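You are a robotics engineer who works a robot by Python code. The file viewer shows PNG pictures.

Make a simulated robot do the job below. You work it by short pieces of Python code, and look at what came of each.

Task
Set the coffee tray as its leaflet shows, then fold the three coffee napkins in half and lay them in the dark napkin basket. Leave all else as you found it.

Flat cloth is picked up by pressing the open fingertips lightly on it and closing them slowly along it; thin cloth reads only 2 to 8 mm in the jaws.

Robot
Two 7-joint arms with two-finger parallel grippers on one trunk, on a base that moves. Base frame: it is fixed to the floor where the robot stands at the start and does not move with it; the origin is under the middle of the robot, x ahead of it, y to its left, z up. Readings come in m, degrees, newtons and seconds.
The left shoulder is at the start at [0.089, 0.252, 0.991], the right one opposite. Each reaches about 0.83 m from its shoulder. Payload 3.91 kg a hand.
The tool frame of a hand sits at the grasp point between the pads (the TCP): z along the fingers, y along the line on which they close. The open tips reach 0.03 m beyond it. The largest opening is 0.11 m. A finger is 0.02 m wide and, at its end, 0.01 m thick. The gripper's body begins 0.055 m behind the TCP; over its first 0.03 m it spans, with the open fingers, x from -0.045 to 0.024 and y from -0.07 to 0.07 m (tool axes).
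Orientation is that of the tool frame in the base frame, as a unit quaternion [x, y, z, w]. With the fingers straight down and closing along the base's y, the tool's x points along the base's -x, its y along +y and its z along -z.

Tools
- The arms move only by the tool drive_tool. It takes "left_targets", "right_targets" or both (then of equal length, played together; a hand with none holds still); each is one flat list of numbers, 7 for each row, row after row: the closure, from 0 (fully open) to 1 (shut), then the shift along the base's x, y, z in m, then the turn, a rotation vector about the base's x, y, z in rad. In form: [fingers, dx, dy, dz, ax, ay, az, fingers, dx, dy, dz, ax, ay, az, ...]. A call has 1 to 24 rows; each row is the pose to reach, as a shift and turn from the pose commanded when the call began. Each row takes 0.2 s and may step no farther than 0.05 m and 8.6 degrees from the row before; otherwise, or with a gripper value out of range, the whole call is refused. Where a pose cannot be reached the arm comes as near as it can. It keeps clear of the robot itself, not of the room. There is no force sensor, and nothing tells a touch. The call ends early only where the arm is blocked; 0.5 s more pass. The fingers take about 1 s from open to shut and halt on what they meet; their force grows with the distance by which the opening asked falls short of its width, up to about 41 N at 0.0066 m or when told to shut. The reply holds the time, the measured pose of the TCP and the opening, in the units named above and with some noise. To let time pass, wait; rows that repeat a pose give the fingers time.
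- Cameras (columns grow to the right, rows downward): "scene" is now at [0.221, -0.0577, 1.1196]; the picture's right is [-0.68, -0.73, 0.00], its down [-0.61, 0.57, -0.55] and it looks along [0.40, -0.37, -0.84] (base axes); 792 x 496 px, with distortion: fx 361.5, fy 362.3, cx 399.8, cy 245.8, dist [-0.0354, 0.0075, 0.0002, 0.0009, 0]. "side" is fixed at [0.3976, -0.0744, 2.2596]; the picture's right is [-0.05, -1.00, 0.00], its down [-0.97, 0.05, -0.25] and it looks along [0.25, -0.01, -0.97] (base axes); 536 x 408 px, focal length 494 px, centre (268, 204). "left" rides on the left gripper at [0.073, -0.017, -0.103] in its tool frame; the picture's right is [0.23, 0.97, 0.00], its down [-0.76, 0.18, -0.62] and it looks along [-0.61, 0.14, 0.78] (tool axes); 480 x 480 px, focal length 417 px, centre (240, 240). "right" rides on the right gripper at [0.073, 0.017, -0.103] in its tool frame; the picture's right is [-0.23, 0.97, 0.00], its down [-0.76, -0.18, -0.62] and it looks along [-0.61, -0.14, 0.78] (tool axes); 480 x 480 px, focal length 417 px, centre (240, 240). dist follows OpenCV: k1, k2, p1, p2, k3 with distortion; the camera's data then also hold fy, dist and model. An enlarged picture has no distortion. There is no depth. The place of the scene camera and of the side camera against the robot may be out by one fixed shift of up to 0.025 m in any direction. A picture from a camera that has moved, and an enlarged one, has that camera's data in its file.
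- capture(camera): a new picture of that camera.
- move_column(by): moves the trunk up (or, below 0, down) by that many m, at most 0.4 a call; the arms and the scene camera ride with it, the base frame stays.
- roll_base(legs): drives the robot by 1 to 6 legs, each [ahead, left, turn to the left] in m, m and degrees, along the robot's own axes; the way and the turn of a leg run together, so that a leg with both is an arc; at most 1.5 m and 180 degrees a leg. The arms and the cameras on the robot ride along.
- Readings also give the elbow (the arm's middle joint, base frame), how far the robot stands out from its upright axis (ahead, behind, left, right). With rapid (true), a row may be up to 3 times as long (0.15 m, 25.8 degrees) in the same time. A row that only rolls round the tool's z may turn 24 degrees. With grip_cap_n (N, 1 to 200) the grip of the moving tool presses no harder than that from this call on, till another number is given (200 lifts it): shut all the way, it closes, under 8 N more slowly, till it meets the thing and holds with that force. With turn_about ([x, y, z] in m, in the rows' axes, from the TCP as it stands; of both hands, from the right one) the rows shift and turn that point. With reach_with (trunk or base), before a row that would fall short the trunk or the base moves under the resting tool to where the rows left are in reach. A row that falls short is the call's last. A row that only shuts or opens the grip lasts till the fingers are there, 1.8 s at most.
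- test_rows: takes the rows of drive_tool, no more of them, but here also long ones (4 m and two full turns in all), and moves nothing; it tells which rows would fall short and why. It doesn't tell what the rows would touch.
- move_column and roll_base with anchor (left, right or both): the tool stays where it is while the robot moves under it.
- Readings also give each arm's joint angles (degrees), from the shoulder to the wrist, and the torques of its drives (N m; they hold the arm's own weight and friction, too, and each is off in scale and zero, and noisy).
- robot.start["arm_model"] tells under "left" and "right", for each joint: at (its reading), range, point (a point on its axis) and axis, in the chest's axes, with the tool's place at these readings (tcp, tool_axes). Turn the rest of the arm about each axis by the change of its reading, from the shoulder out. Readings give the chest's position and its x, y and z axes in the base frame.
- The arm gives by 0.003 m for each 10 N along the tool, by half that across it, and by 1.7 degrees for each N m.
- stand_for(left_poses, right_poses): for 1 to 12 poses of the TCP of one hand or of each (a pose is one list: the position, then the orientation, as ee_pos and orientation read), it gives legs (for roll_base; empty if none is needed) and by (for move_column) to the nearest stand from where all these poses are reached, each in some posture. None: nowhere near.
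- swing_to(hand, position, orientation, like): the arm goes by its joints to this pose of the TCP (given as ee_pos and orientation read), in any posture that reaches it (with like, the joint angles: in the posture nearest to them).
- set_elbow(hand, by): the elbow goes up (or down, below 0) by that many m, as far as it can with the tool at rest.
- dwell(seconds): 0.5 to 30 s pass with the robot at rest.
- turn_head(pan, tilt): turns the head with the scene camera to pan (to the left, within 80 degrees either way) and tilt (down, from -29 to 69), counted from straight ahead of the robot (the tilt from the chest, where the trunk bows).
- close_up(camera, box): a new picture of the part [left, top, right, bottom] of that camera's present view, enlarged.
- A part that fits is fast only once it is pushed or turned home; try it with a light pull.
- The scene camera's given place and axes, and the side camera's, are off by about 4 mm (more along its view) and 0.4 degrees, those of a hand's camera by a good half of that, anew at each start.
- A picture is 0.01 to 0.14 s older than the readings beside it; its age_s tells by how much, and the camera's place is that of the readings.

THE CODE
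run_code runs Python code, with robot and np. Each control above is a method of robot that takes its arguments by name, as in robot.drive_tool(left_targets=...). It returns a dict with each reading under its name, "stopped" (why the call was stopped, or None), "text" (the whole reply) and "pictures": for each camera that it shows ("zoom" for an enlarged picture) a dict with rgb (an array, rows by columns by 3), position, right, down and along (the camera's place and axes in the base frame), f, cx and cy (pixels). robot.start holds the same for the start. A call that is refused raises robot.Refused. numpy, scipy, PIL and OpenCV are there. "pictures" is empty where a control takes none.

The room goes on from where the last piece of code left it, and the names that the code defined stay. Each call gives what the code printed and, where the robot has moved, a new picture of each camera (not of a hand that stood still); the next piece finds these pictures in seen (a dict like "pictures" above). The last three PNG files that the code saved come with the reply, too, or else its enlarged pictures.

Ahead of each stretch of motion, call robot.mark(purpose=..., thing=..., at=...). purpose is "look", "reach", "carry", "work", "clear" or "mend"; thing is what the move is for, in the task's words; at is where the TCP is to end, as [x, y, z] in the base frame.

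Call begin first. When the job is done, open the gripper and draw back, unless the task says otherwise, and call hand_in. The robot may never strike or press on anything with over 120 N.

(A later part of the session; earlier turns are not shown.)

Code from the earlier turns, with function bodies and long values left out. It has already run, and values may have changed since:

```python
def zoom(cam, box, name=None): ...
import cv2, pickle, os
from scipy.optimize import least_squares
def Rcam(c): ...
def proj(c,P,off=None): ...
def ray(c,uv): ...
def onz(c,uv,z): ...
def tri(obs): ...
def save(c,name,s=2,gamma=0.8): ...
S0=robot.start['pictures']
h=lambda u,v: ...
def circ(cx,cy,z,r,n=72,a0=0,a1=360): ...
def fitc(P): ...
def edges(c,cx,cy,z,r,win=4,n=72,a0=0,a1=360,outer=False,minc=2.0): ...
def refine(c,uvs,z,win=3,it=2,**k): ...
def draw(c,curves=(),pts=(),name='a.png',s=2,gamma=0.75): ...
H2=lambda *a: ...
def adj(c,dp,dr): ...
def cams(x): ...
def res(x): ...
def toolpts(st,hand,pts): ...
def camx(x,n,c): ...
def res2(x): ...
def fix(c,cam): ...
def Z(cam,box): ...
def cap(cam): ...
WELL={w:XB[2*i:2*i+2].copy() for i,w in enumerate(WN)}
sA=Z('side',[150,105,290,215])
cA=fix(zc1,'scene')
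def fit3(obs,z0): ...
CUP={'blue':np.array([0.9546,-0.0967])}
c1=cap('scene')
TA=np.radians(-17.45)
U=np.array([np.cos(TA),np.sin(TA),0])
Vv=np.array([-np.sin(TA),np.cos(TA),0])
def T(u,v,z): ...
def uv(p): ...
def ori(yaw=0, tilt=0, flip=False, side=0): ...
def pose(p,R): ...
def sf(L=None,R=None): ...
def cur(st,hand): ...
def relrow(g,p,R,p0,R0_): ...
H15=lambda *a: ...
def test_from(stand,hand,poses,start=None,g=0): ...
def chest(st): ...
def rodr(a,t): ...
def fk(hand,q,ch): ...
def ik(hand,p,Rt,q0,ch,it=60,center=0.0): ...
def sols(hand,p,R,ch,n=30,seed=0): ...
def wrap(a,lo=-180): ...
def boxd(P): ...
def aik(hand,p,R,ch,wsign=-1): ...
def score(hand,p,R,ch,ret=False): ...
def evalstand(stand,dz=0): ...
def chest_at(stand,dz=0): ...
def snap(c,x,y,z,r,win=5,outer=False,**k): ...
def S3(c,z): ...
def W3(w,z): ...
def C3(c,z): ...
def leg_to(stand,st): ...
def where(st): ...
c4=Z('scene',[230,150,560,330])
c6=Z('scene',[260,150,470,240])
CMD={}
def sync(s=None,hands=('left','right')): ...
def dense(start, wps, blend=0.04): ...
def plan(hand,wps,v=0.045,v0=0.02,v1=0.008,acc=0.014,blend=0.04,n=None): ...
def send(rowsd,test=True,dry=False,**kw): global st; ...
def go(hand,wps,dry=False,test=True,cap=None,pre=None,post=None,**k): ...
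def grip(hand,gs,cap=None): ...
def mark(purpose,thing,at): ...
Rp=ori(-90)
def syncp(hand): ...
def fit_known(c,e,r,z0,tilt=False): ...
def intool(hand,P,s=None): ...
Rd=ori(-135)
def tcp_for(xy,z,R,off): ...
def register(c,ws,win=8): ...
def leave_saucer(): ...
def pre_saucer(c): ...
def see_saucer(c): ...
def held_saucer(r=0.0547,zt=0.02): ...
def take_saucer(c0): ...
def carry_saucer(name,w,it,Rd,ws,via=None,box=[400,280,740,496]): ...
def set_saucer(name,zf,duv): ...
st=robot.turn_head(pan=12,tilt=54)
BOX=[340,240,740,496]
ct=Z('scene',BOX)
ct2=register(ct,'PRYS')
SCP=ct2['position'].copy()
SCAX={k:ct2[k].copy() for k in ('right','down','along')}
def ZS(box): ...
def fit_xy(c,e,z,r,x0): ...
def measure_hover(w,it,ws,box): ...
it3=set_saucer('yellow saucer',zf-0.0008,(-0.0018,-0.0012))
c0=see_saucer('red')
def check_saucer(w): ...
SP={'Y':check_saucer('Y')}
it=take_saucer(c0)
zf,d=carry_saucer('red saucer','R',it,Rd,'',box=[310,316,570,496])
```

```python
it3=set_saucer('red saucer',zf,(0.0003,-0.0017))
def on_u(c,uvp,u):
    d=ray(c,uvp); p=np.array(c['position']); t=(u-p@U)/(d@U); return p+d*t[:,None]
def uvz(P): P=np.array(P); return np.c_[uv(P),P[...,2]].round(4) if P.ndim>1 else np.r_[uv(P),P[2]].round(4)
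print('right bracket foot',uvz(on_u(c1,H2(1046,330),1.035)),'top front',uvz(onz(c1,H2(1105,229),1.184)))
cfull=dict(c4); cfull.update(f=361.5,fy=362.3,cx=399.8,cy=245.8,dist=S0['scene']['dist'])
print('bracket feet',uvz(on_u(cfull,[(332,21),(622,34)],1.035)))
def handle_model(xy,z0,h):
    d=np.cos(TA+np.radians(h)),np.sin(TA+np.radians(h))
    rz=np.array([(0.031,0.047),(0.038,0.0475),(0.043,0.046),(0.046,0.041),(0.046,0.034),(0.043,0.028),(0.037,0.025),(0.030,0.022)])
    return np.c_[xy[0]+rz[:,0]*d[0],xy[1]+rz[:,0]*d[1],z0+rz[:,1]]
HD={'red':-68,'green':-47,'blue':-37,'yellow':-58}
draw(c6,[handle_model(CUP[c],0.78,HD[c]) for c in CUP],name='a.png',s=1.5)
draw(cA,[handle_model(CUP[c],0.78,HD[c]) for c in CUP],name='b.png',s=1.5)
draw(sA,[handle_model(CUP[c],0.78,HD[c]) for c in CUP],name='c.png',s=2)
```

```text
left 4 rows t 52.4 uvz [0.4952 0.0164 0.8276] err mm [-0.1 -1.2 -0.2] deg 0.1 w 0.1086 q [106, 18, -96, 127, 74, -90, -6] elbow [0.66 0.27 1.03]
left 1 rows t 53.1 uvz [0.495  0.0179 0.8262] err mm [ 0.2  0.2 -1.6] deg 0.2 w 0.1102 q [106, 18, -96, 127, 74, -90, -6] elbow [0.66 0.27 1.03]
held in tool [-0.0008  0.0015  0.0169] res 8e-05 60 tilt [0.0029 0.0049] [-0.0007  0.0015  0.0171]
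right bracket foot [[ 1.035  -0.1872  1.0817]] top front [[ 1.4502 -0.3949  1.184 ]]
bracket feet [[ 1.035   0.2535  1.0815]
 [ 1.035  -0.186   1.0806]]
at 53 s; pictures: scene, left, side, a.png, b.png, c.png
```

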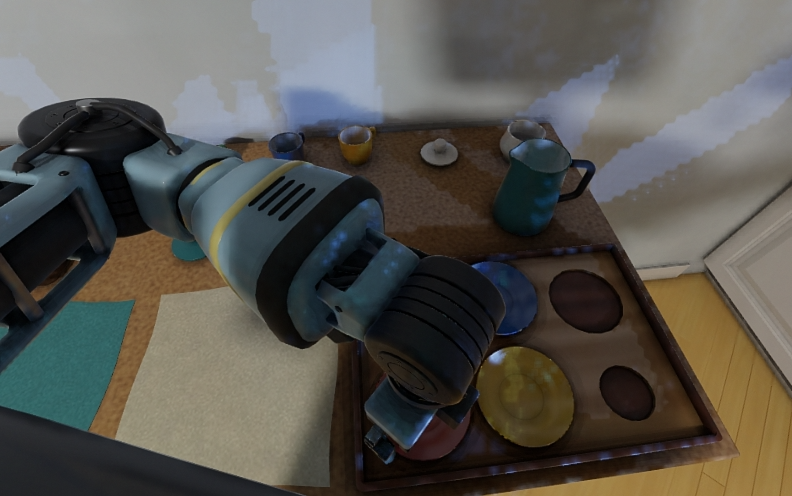

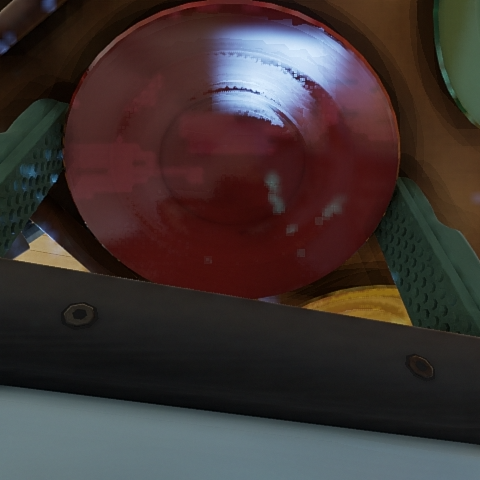

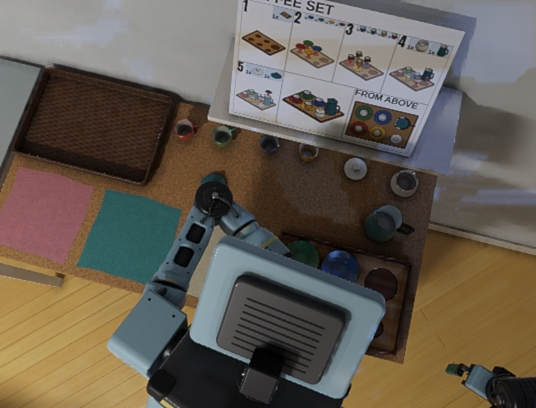

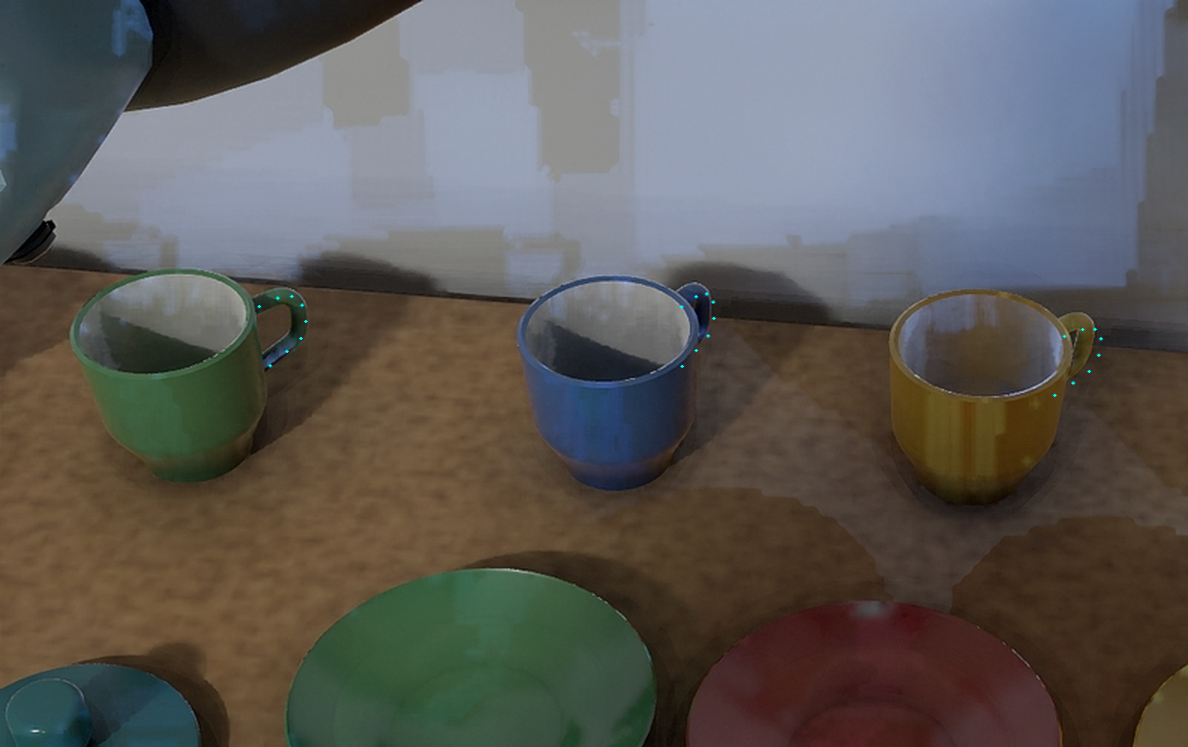

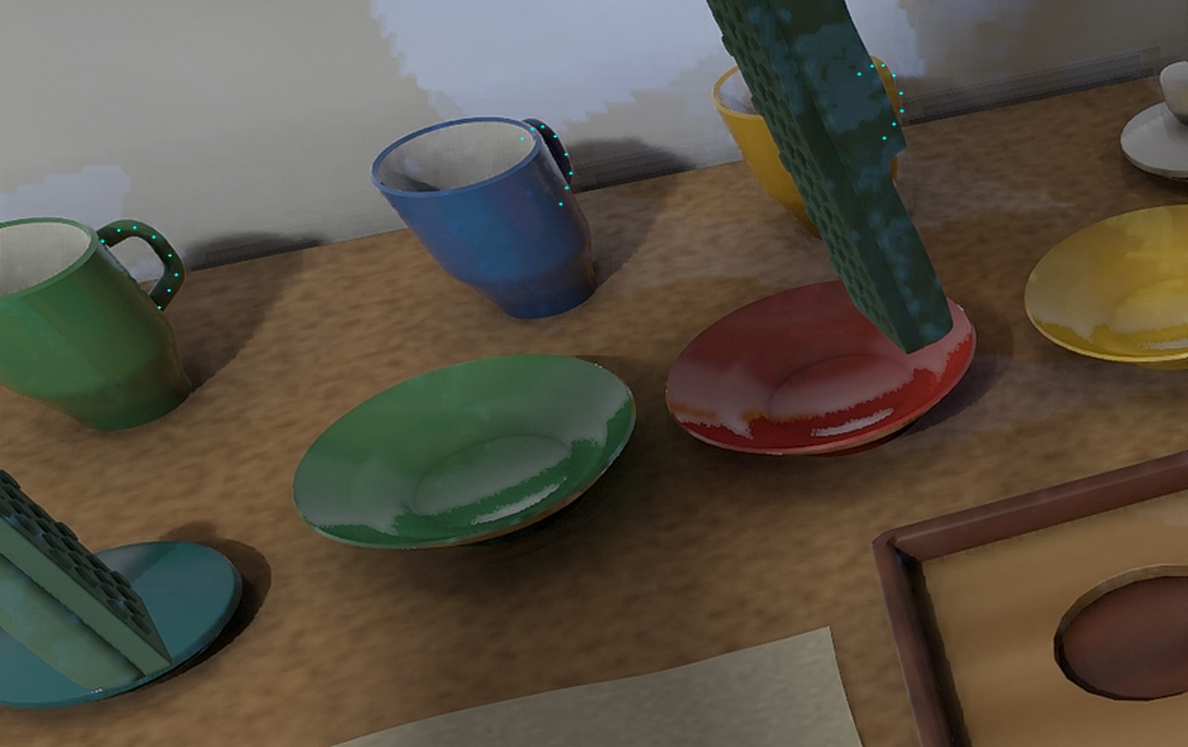

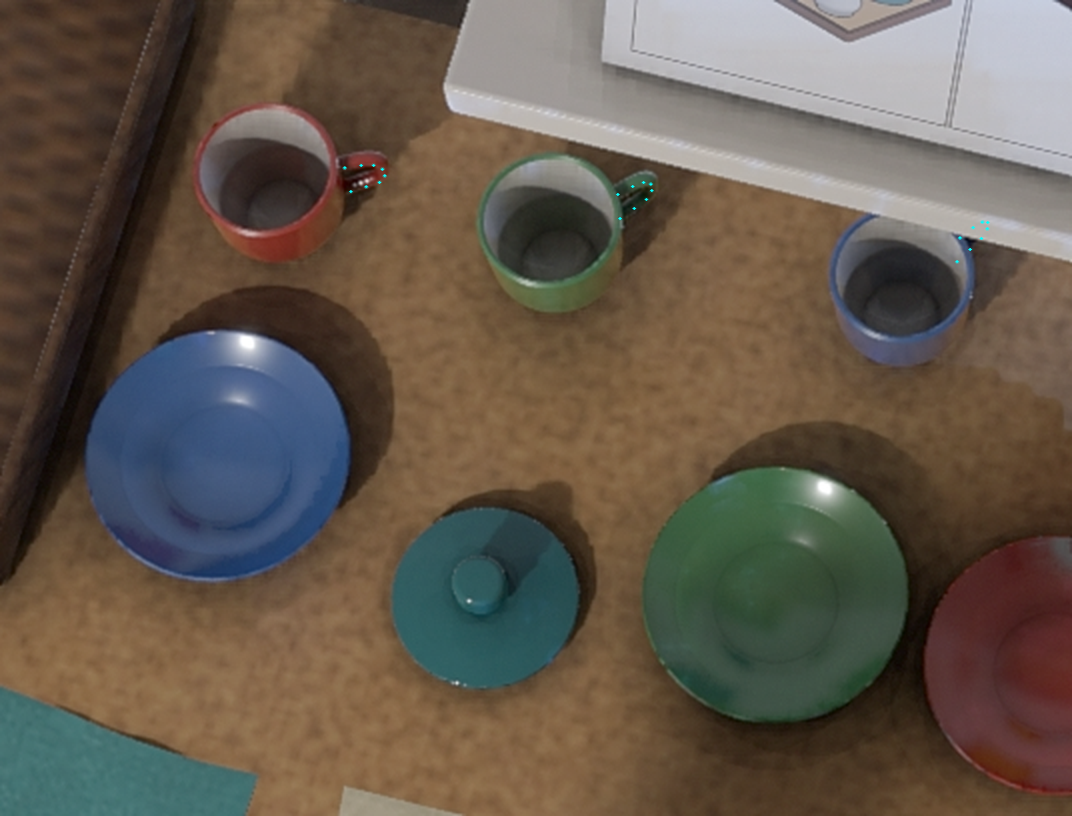

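```python
lb=Z('left',[0,0,480,480]); p,R=cur(st,'left'); cc=p+R.apply(it3)
for z in (0.793,0.795,0.797,0.799):
    xx,e=refine(lb,np.array([(161,160),(306,165),(235,93),(232,222)],float),z,win=3,it=1); print(z,xx,(xx[:2]-cc[:2])*1000)
HD={'red':-68,'green':-46,'blue':-33,'yellow':-51}; TL={'red':12,'green':15,'blue':20,'yellow':20}
GC=0.22; ZC_=0.831
def pre_cup(c):
    R=ori(HD[c],TL[c]); return C3(c,ZC_)-R.apply([0,0,0.055]),R
pp,R=pre_cup('blue'); mark('reach','blue cup',C3('blue',ZC_))
go('left',leave_saucer()+[(T(.80,.19,.90),R,GC,0.08),(pp,R,GC)],v0=0.005,acc=0.008,v=0.042)
SP['R']=check_saucer('R'); SP['G']=check_saucer('G'); SP['B']=check_saucer('B')
def see_cup(c,hand='left'):
    l0=cap(hand); u0=proj(l0,C3(c,0.828))[0]; x0=int(np.clip(u0[0]-130,0,220)); y0=int(np.clip(u0[1]-130,0,220))
    lb=Z(hand,[x0,y0,x0+260,y0+260]); e=edges(lb,*CUP[c],0.835,0.0287,win=14); 
    draw(lb,[circ(*CUP[c],0.835,0.030),handle_model(CUP[c],0.78,HD[c])],name='a.png'); return lb
lb=see_cup('blue')
```

```text
0.793 [ 0.4773 -0.1335  0.0265] [-0.4023 -0.4082]
0.795 [ 0.4781 -0.1328  0.0261] [0.436  0.2643]
0.797 [ 0.4789 -0.1322  0.0257] [1.2744 0.9368]
0.799 [ 0.4798 -0.1315  0.0253] [2.1128 1.6093]
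left 22 rows t 57.9 uvz [0.9233 0.2053 0.882 ] err mm [-0.2  1.2 -0.7] deg 0.4 w 0.0859 q [107, 48, -78, 78, 76, -72, 16] elbow [0.64 0.45 1.06]
R [ 0.4771 -0.1317  0.0549] off uv mm [ 1.5725 -0.3487] 71 (array([ 0.477 , -0.1315,  0.8106, -0.0019,  0.023 ]), np.float64(0.00010633048306912113))
G [ 0.5952 -0.1687  0.0548] off uv mm [ 1.4883 -0.1507] 71 (array([ 0.5949, -0.1685,  0.8109, -0.0003,  0.0062]), np.float64(0.00012099827446616224))
B [ 0.5593 -0.2822  0.0547] off uv mm [1.4853 0.6109] 71 (array([ 0.5599, -0.2829,  0.8085, -0.0062,  0.0121]), np.float64(0.00017611821861571175))
at 58 s; pictures: scene, left, side, a.png
```

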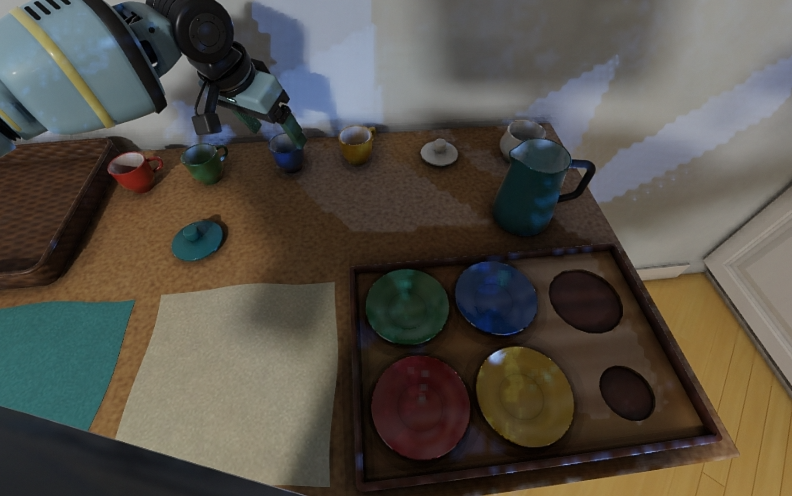

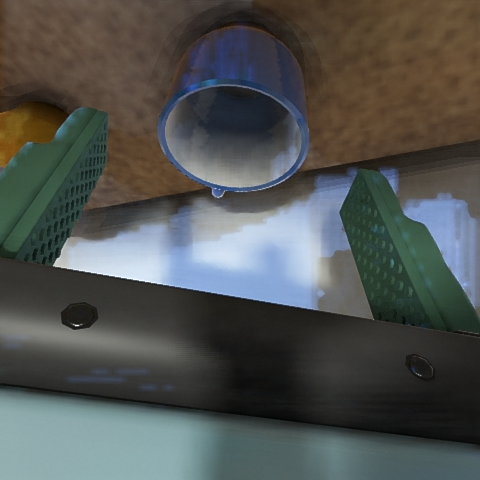

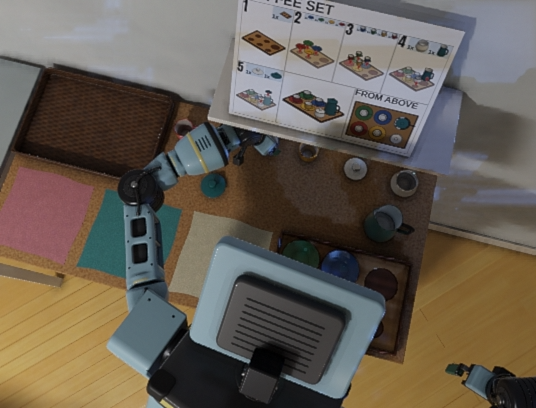

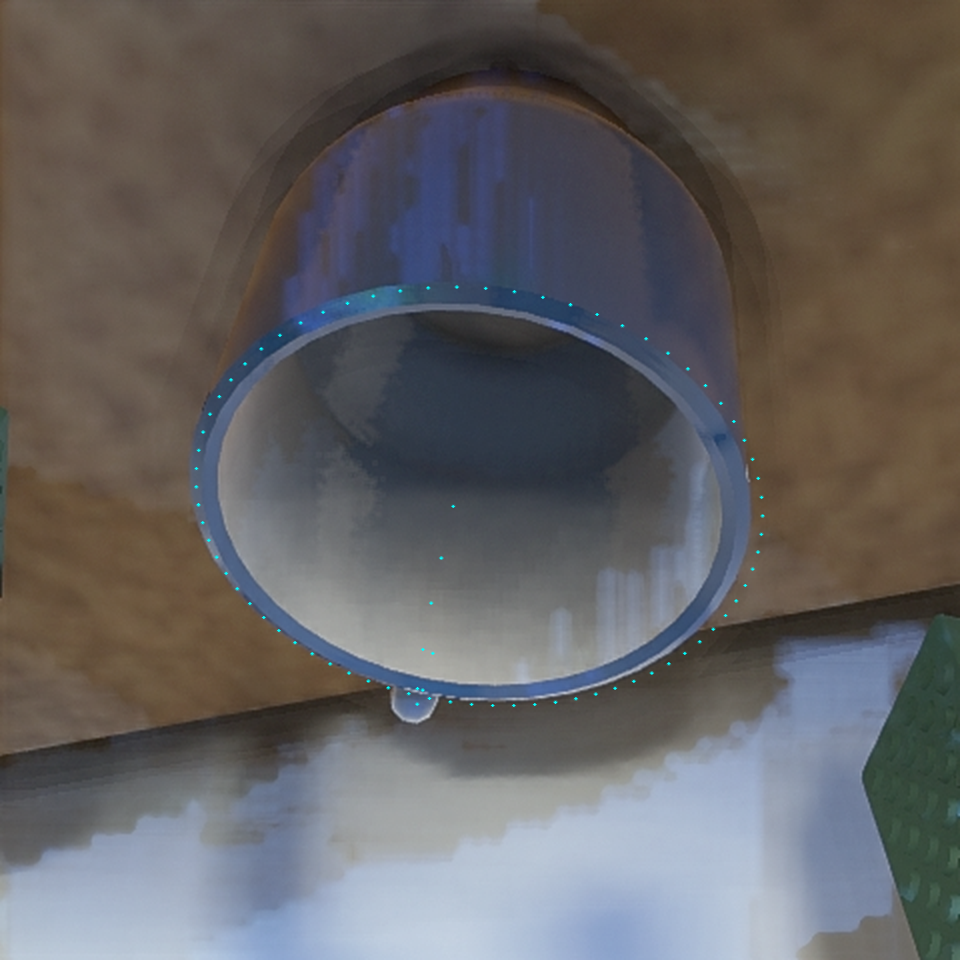

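```python
def take_cup(c,d=(0,0)):
    R=CMD['left'][1]; g=C3(c,ZC_)+T(d[0],d[1],0)
    go('left',[(g,R,GC)],v=0.02,v0=0.012,v1=0.005,acc=0.005,post=[0.55],cap=12)
    return held_cup()
def held_cup(hand='left'):
    p,R=cur(st,hand); lb=Z(hand,[70,100,400,430]); z=p[2]+0.0045
    draw(lb,[circ(p[0],p[1],z,0.030)],name='a.png'); return lb
lb=take_cup('blue',(-0.0003,-0.0005))
```

```text
left 6 rows t 61.4 uvz [0.9387 0.1941 0.8294] err mm [-0.5  0.8 -1.6] deg 0.2 w 0.0581 q [102, 44, -78, 71, 74, -66, 13] elbow [0.65 0.42 1.03]
at 61 s; pictures: scene, left, side, a.png
```

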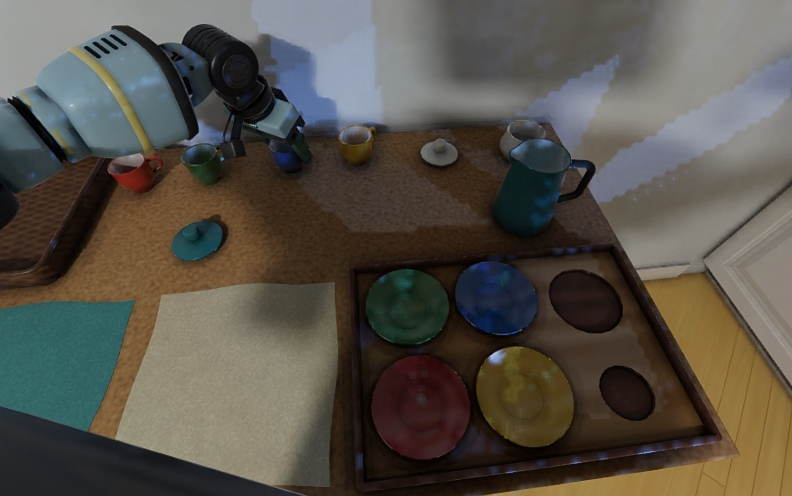

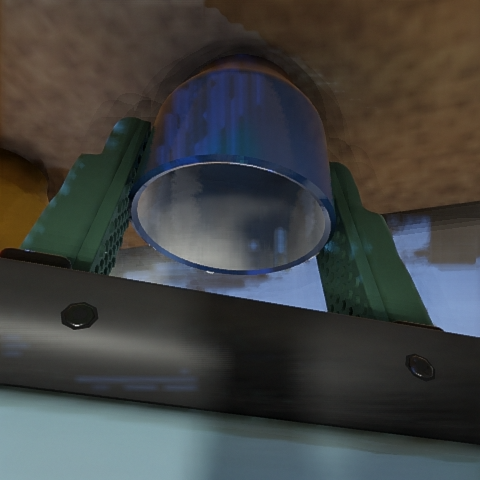

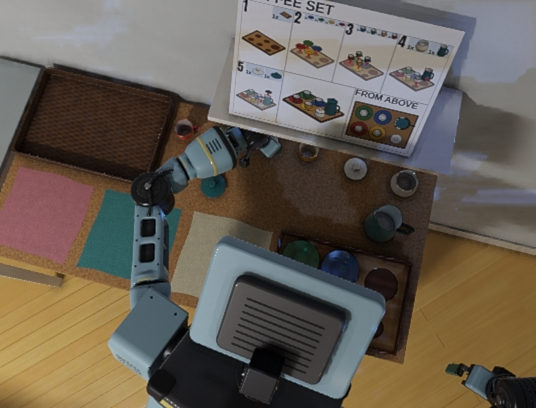

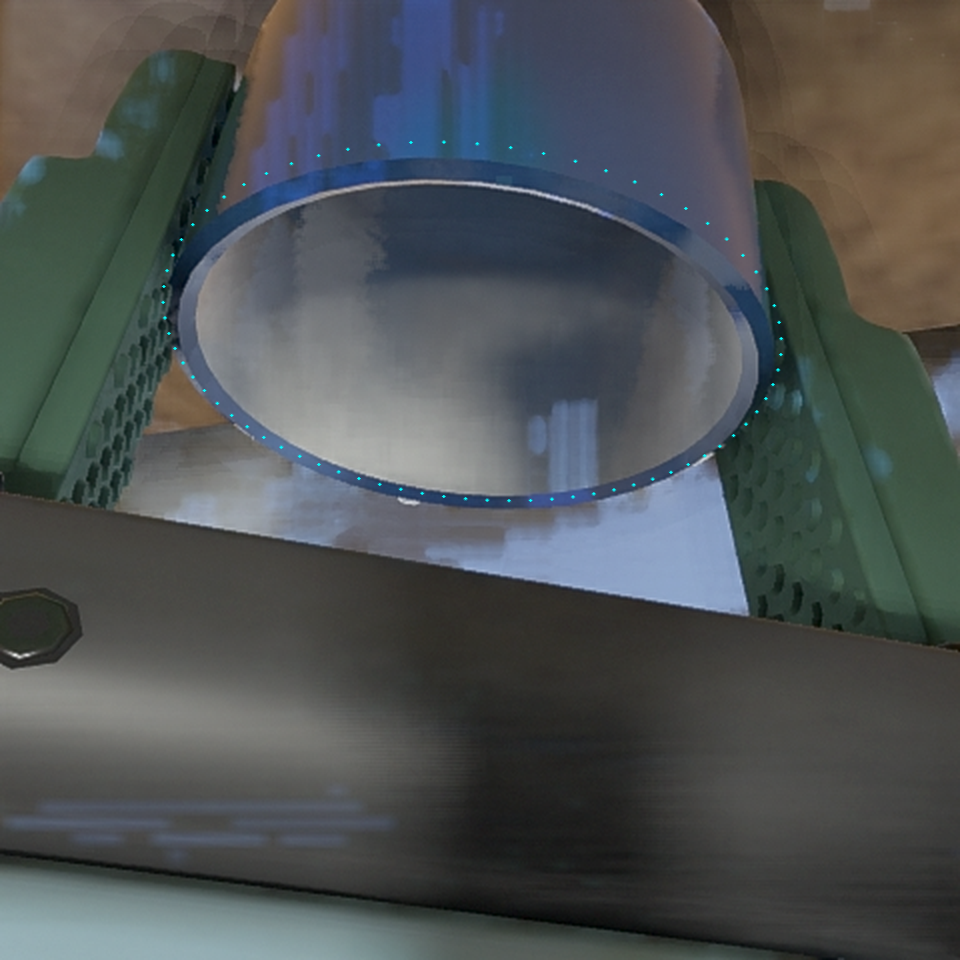

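```python
def carry_cup(c,w,ahead=0.0012,zc=0.885,via=None,dry=False):
    p,R=CMD['left']; Rq=ori(-90,TL[c]); zf=p[2]+0.0142
    hov=np.r_[SP[w],zf+0.010]+ahead*Vv
    if not dry: mark('carry',c+' cup',np.r_[hov[:2],zf])
    d=hov-p; d[2]=0; d/=np.linalg.norm(d)
    wps=[(p+[0,0,0.042]+0.008*d,R,0.55,0.025)]+(via or [])+[(np.r_[hov[:2],zc+0.005]-0.004*d,Rq,0.55,0.025),(hov,Rq,0.55)]
    go('left',wps,v=0.042,v0=0.008,v1=0.005,acc=0.009,dry=dry)
    if dry: return
    u0=proj(ZS([0,0,792,496]),hov)[0]; x0=int(np.clip(u0[0]-120,0,552)); y0=int(np.clip(u0[1]-75,0,346))
    cb=ZS([x0,y0,x0+240,y0+150]); z=0.5*(cur(st,'left')[0][2]+hov[2])+0.005
    draw(cb,[circ(*SP[w],z,0.0295),handle_model(SP[w],z-0.055,-90)],name='b.png',s=1.5)
    lb=Z('left',[0,0,480,480]); draw(lb,[circ(*SP[w],0.8098,0.0547),circ(*SP[w],z,0.0295)],name='a.png')
    return zf
zf=carry_cup('blue','B')
```

```text
left 15 rows t 64.9 uvz [ 0.617  -0.1011  0.8544] err mm [-1.4 -0.4 -0.8] deg 0.3 w 0.0581 q [105, 17, -86, 103, 72, -73, 14] elbow [0.66 0.27 1.02]
at 65 s; pictures: scene, left, side, b.png, a.png
```

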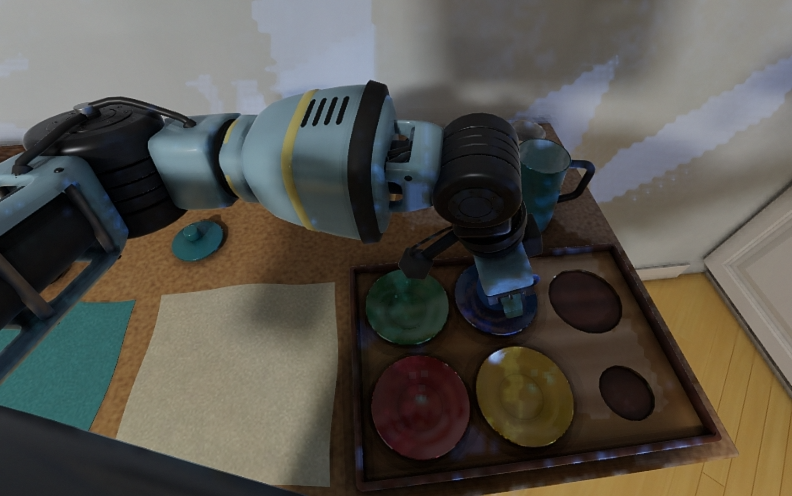

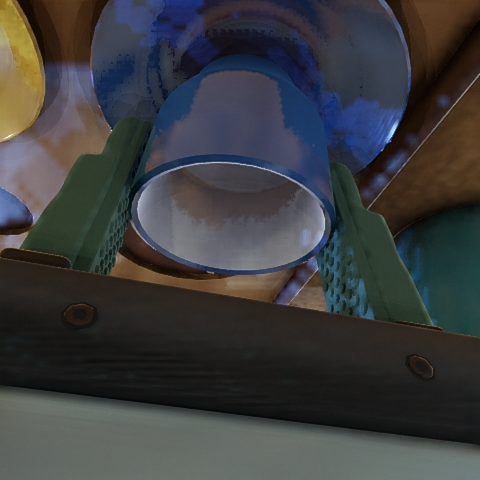

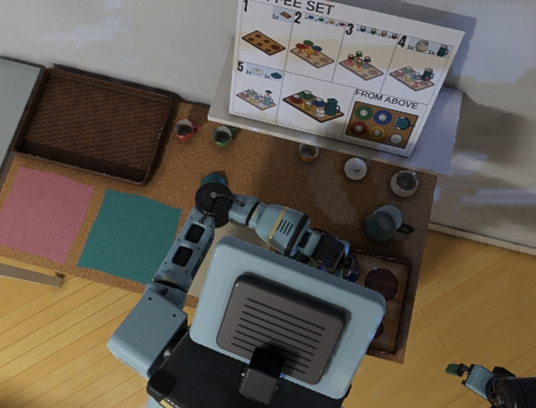

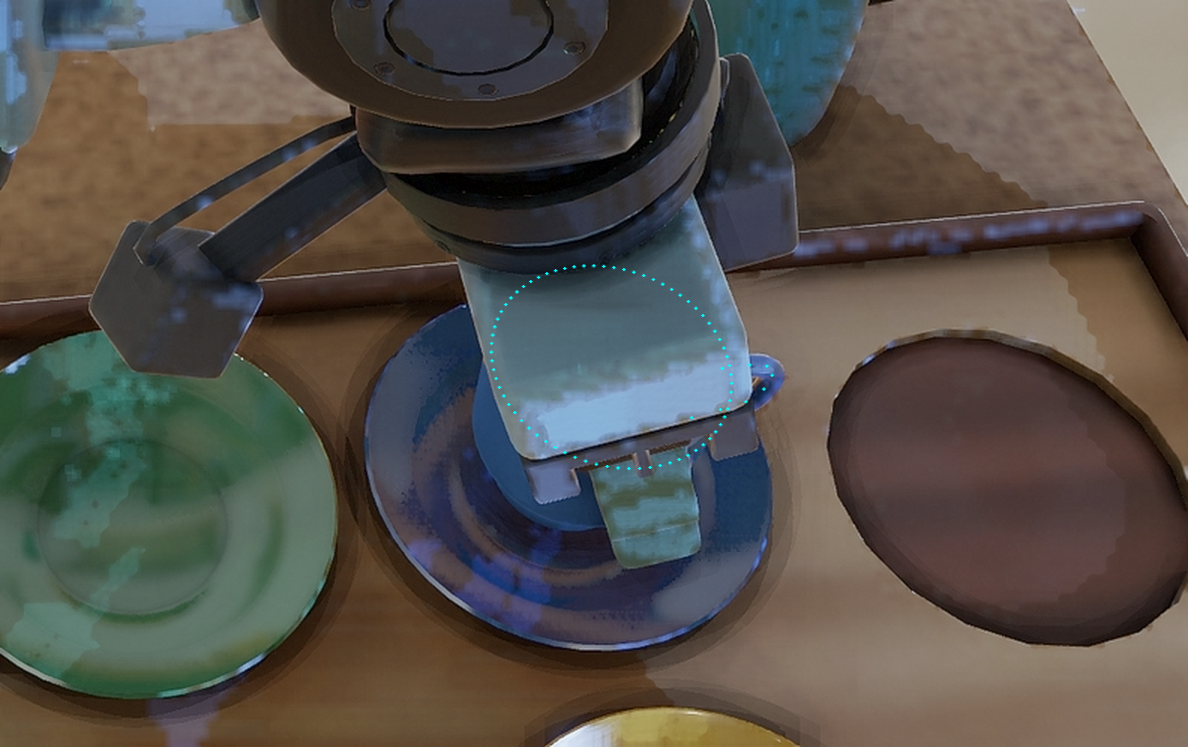

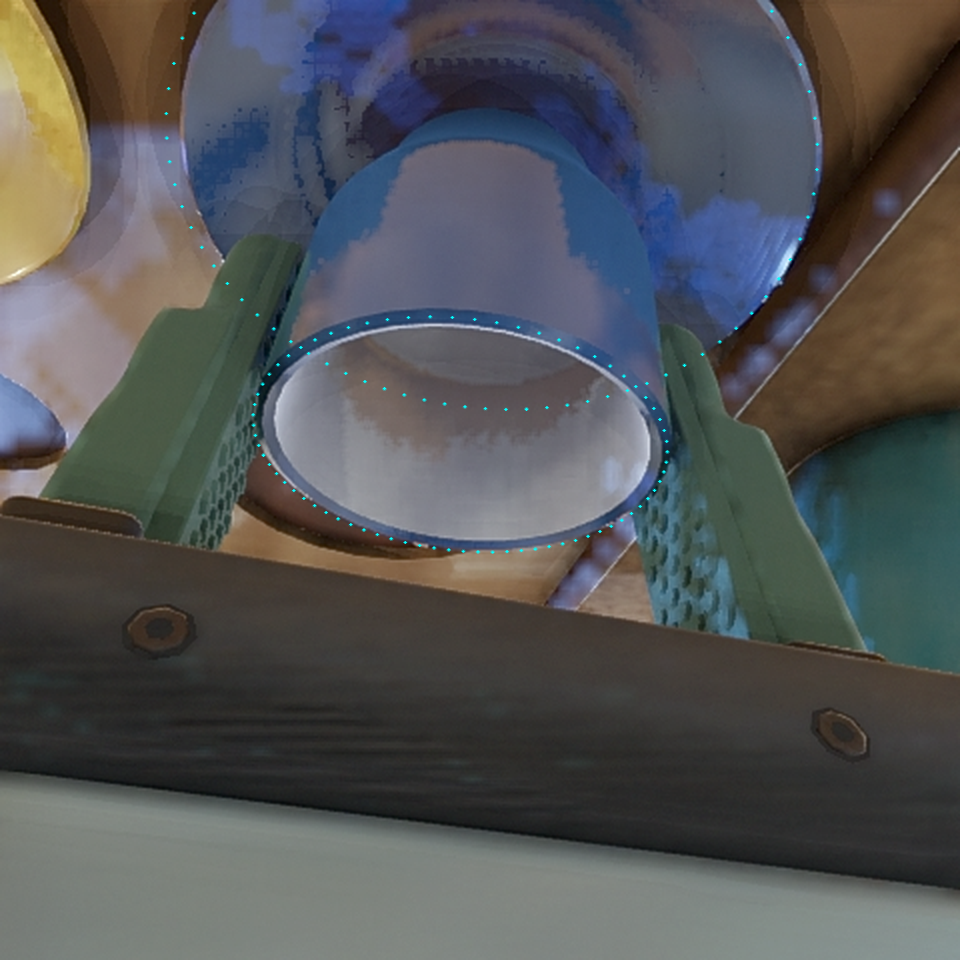

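```python
def set_cup(c,zf,duv=(0,0)):
    p,R=CMD['left']; q=p+T(duv[0],duv[1],0); q[2]=zf
    go('left',[(q,R,0.55)],v=0.006,v0=0.005,v1=0.0015,acc=0.002,post=[0.55])
    a=Z('left',[70,40,400,370])
    mark('clear',c+' cup',q+[0,0,0.06]); grip('left',[0.25])
    b=Z('left',[70,40,400,370]); save(np.hstack([a['rgb'],b['rgb']]),'a.png',s=1.5)
set_cup('blue',zf-0.001,(0.001,0))
```

```text
left 4 rows t 65.7 uvz [ 0.6194 -0.1002  0.8441] err mm [ 0.3  0.1 -0.1] deg 0.3 w 0.0581 q [104, 17, -87, 102, 71, -72, 14] elbow [0.66 0.27 1.02]
left 1 rows t 66.5 uvz [ 0.6194 -0.1001  0.844 ] err mm [ 0.3  0.2 -0.2] deg 0.3 w 0.0824 q [104, 17, -87, 102, 71, -72, 14] elbow [0.66 0.27 1.02]
at 67 s; pictures: scene, left, side, a.png
```

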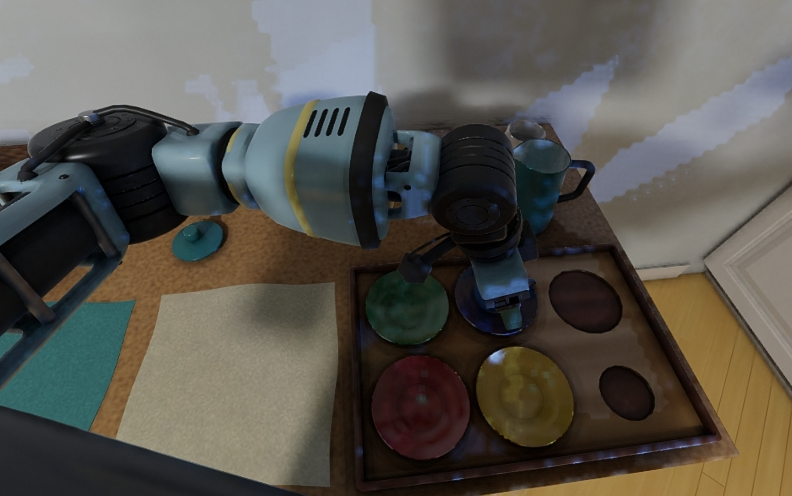

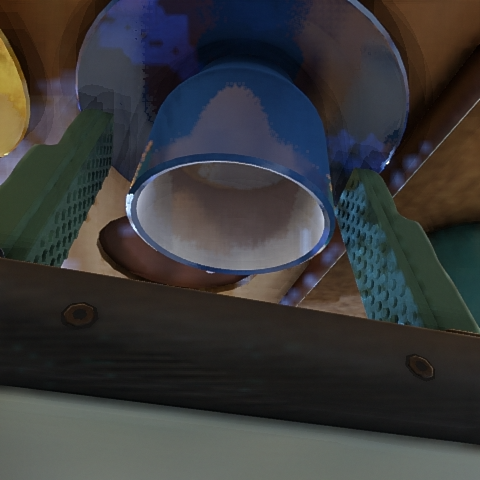

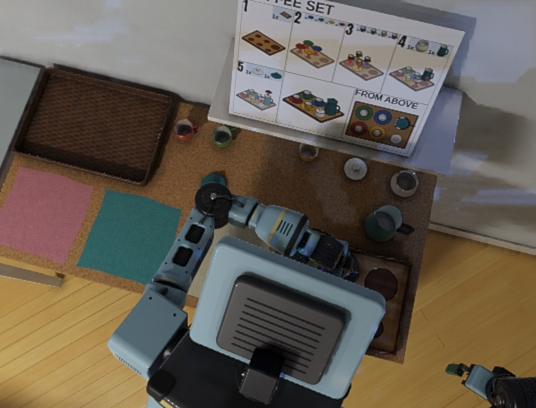

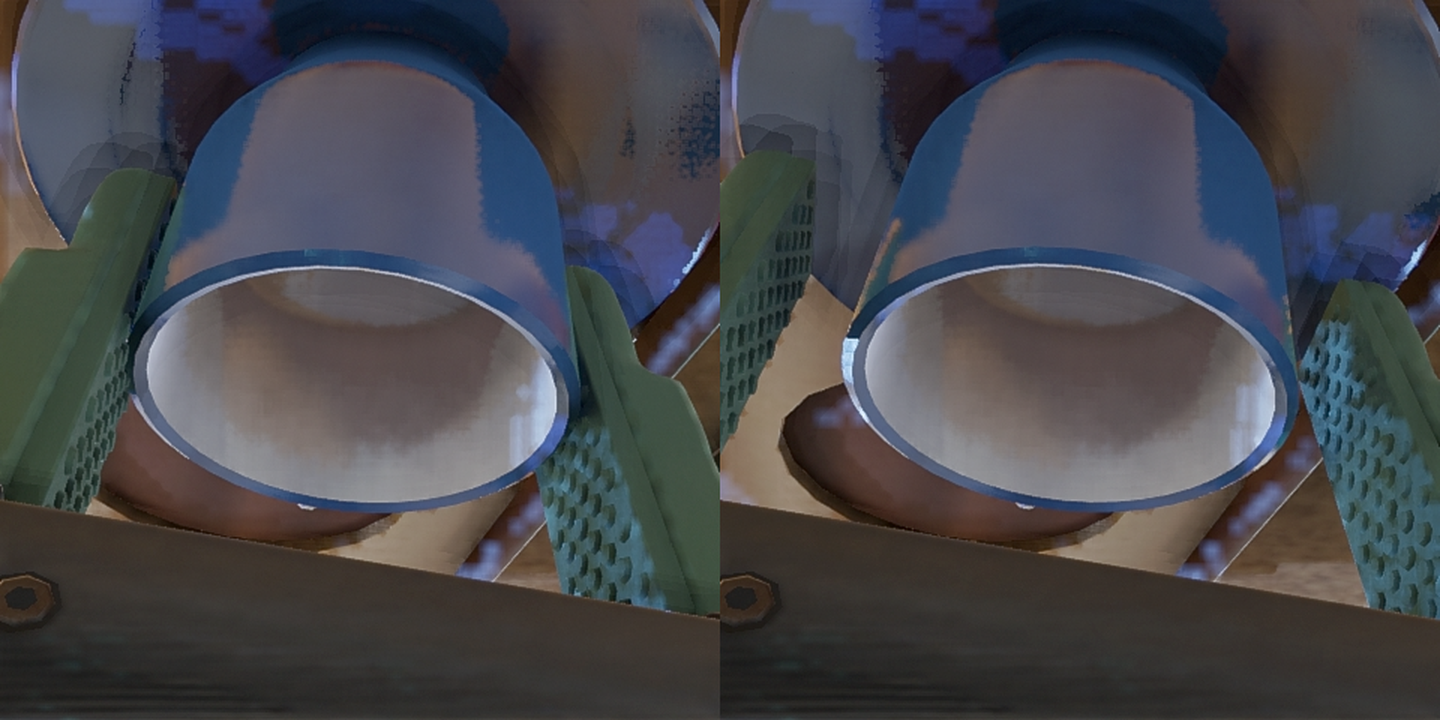

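```python
def leave_cup(g=0.25):
    p,R=CMD['left']; return [(p-R.apply([0,0,0.07]),R,g,0.025)]
def to_cup(c,via):
    pp,R=pre_cup(c); mark('reach',c+' cup',C3(c,ZC_))
    go('left',leave_cup()+[(via,R,GC,0.08),(pp,R,GC)],v0=0.012,acc=0.01,v=0.044)
    return see_cup(c)
lb=to_cup('green',T(.83,.32,.90))
```

```text
left 17 rows t 70.3 uvz [0.9168 0.3512 0.8816] err mm [ 0.3  0.2 -2.5] deg 0.5 w 0.0855 q [105, 61, -75, 74, 87, -76, -17] elbow [0.6  0.51 1.07]
at 70 s; pictures: scene, left, side, a.png
```

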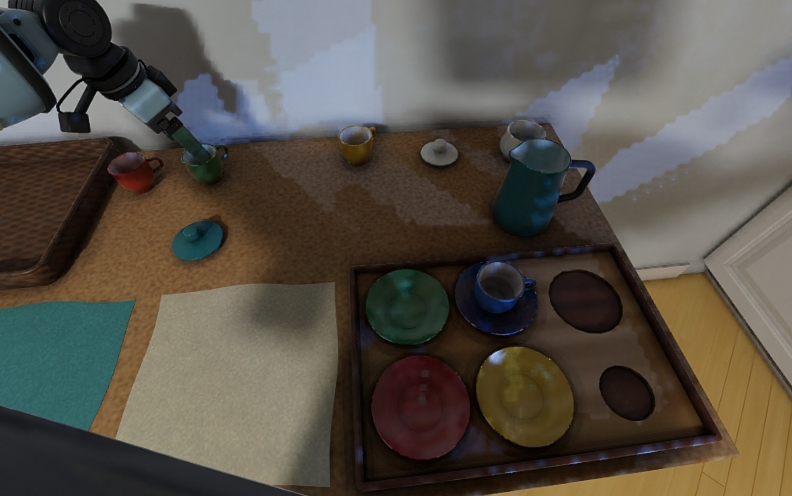

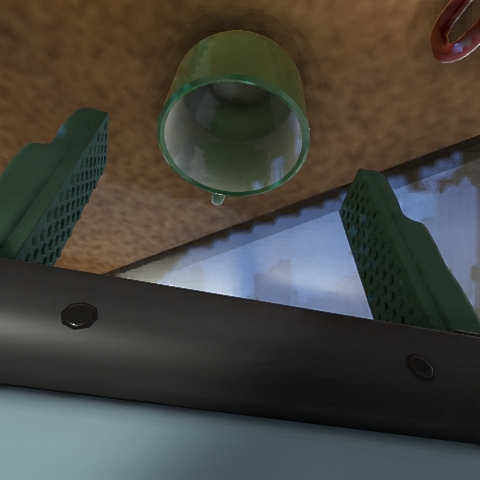

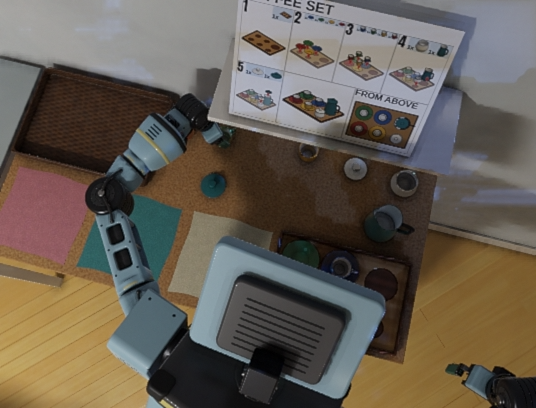

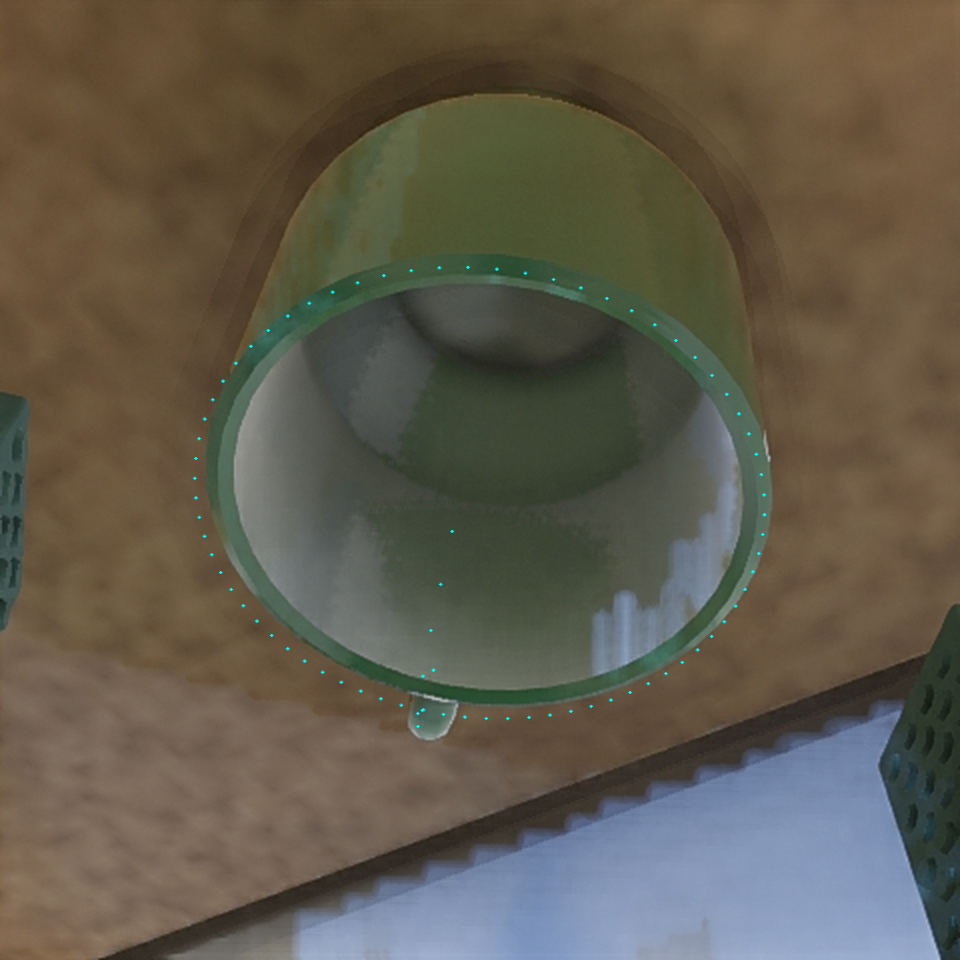

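```python
lb=take_cup('green',(0,0.0003)); save(lb,'c.png',s=1)
assert 0.055<st['left_gripper_width']<0.061
zf=carry_cup('green','G',ahead=0.0005)
```

```text
left 6 rows t 74.0 uvz [0.9269 0.3401 0.8297] err mm [ 0.1 -1.  -1.3] deg 0.1 w 0.058 q [102, 58, -79, 68, 87, -70, -18] elbow [0.61 0.5  1.05]
left 16 rows t 77.7 uvz [0.6181 0.0159 0.8535] err mm [-0.9 -2.  -1.7] deg 0.2 w 0.058 q [104, 34, -85, 120, 73, -78, 14] elbow [0.66 0.37 1.03]
at 78 s; pictures: scene, left, side, c.png, b.png, a.png
```

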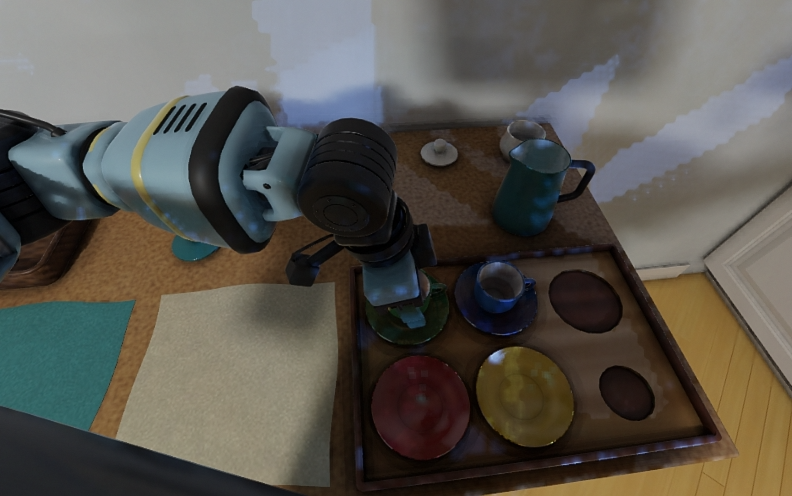

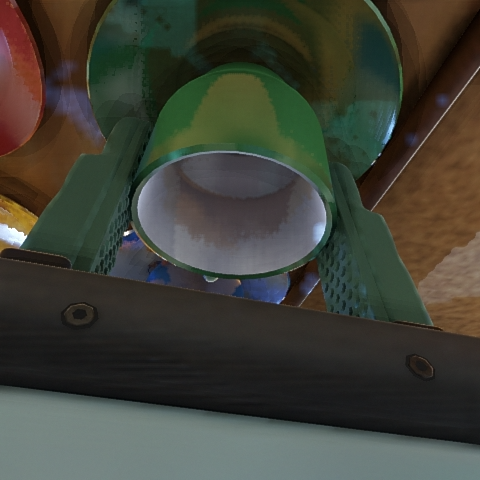

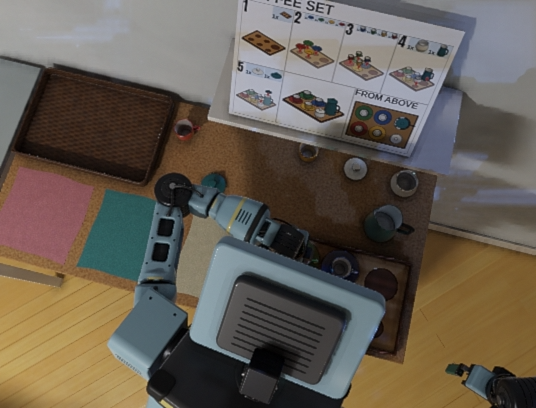

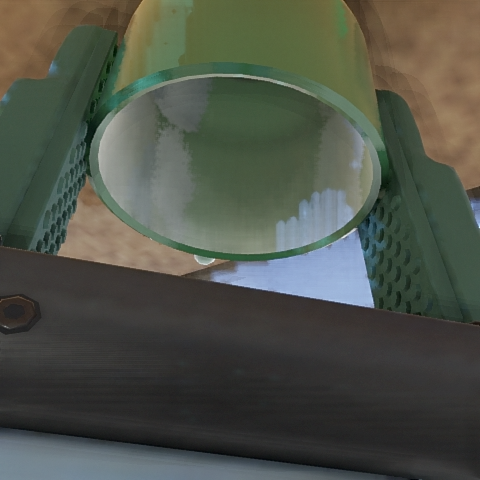

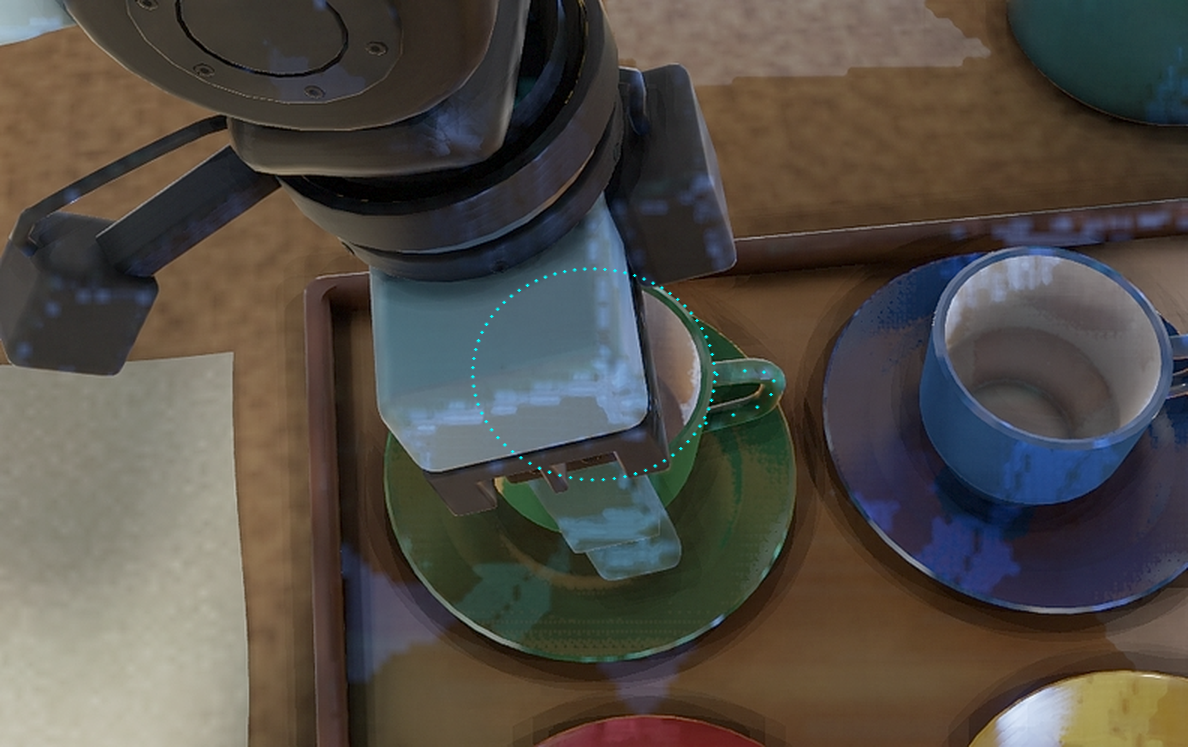

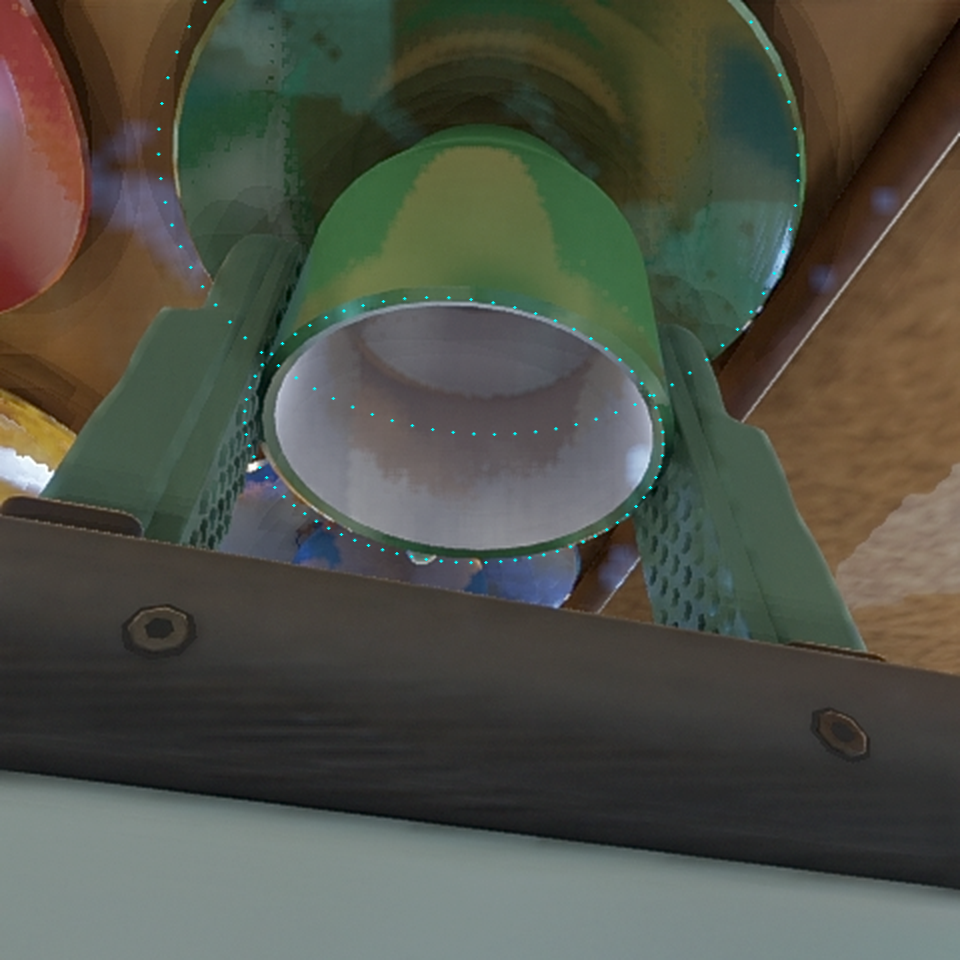

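```python
set_cup('green',zf-0.001,(0,-0.0004))
os.replace('a.png','b.png')
lb=to_cup('yellow',T(.83,.10,.90))
```

```text
left 4 rows t 78.6 uvz [0.6184 0.0167 0.8436] err mm [-0.2 -0.9 -0.6] deg 0.4 w 0.058 q [103, 34, -86, 120, 72, -77, 14] elbow [0.66 0.37 1.02]
left 1 rows t 79.2 uvz [0.6183 0.0176 0.8428] err mm [-0.1  0.  -1.4] deg 0.3 w 0.0822 q [103, 34, -86, 119, 72, -78, 14] elbow [0.66 0.37 1.02]
left 12 rows t 82.1 uvz [0.9357 0.0864 0.882 ] err mm [ 0.2 -0.1 -0.7] deg 0.2 w 0.086 q [108, 30, -76, 62, 79, -73, -3] elbow [0.67 0.35 1.05]
at 82 s; pictures: scene, left, side, b.png, a.png
```

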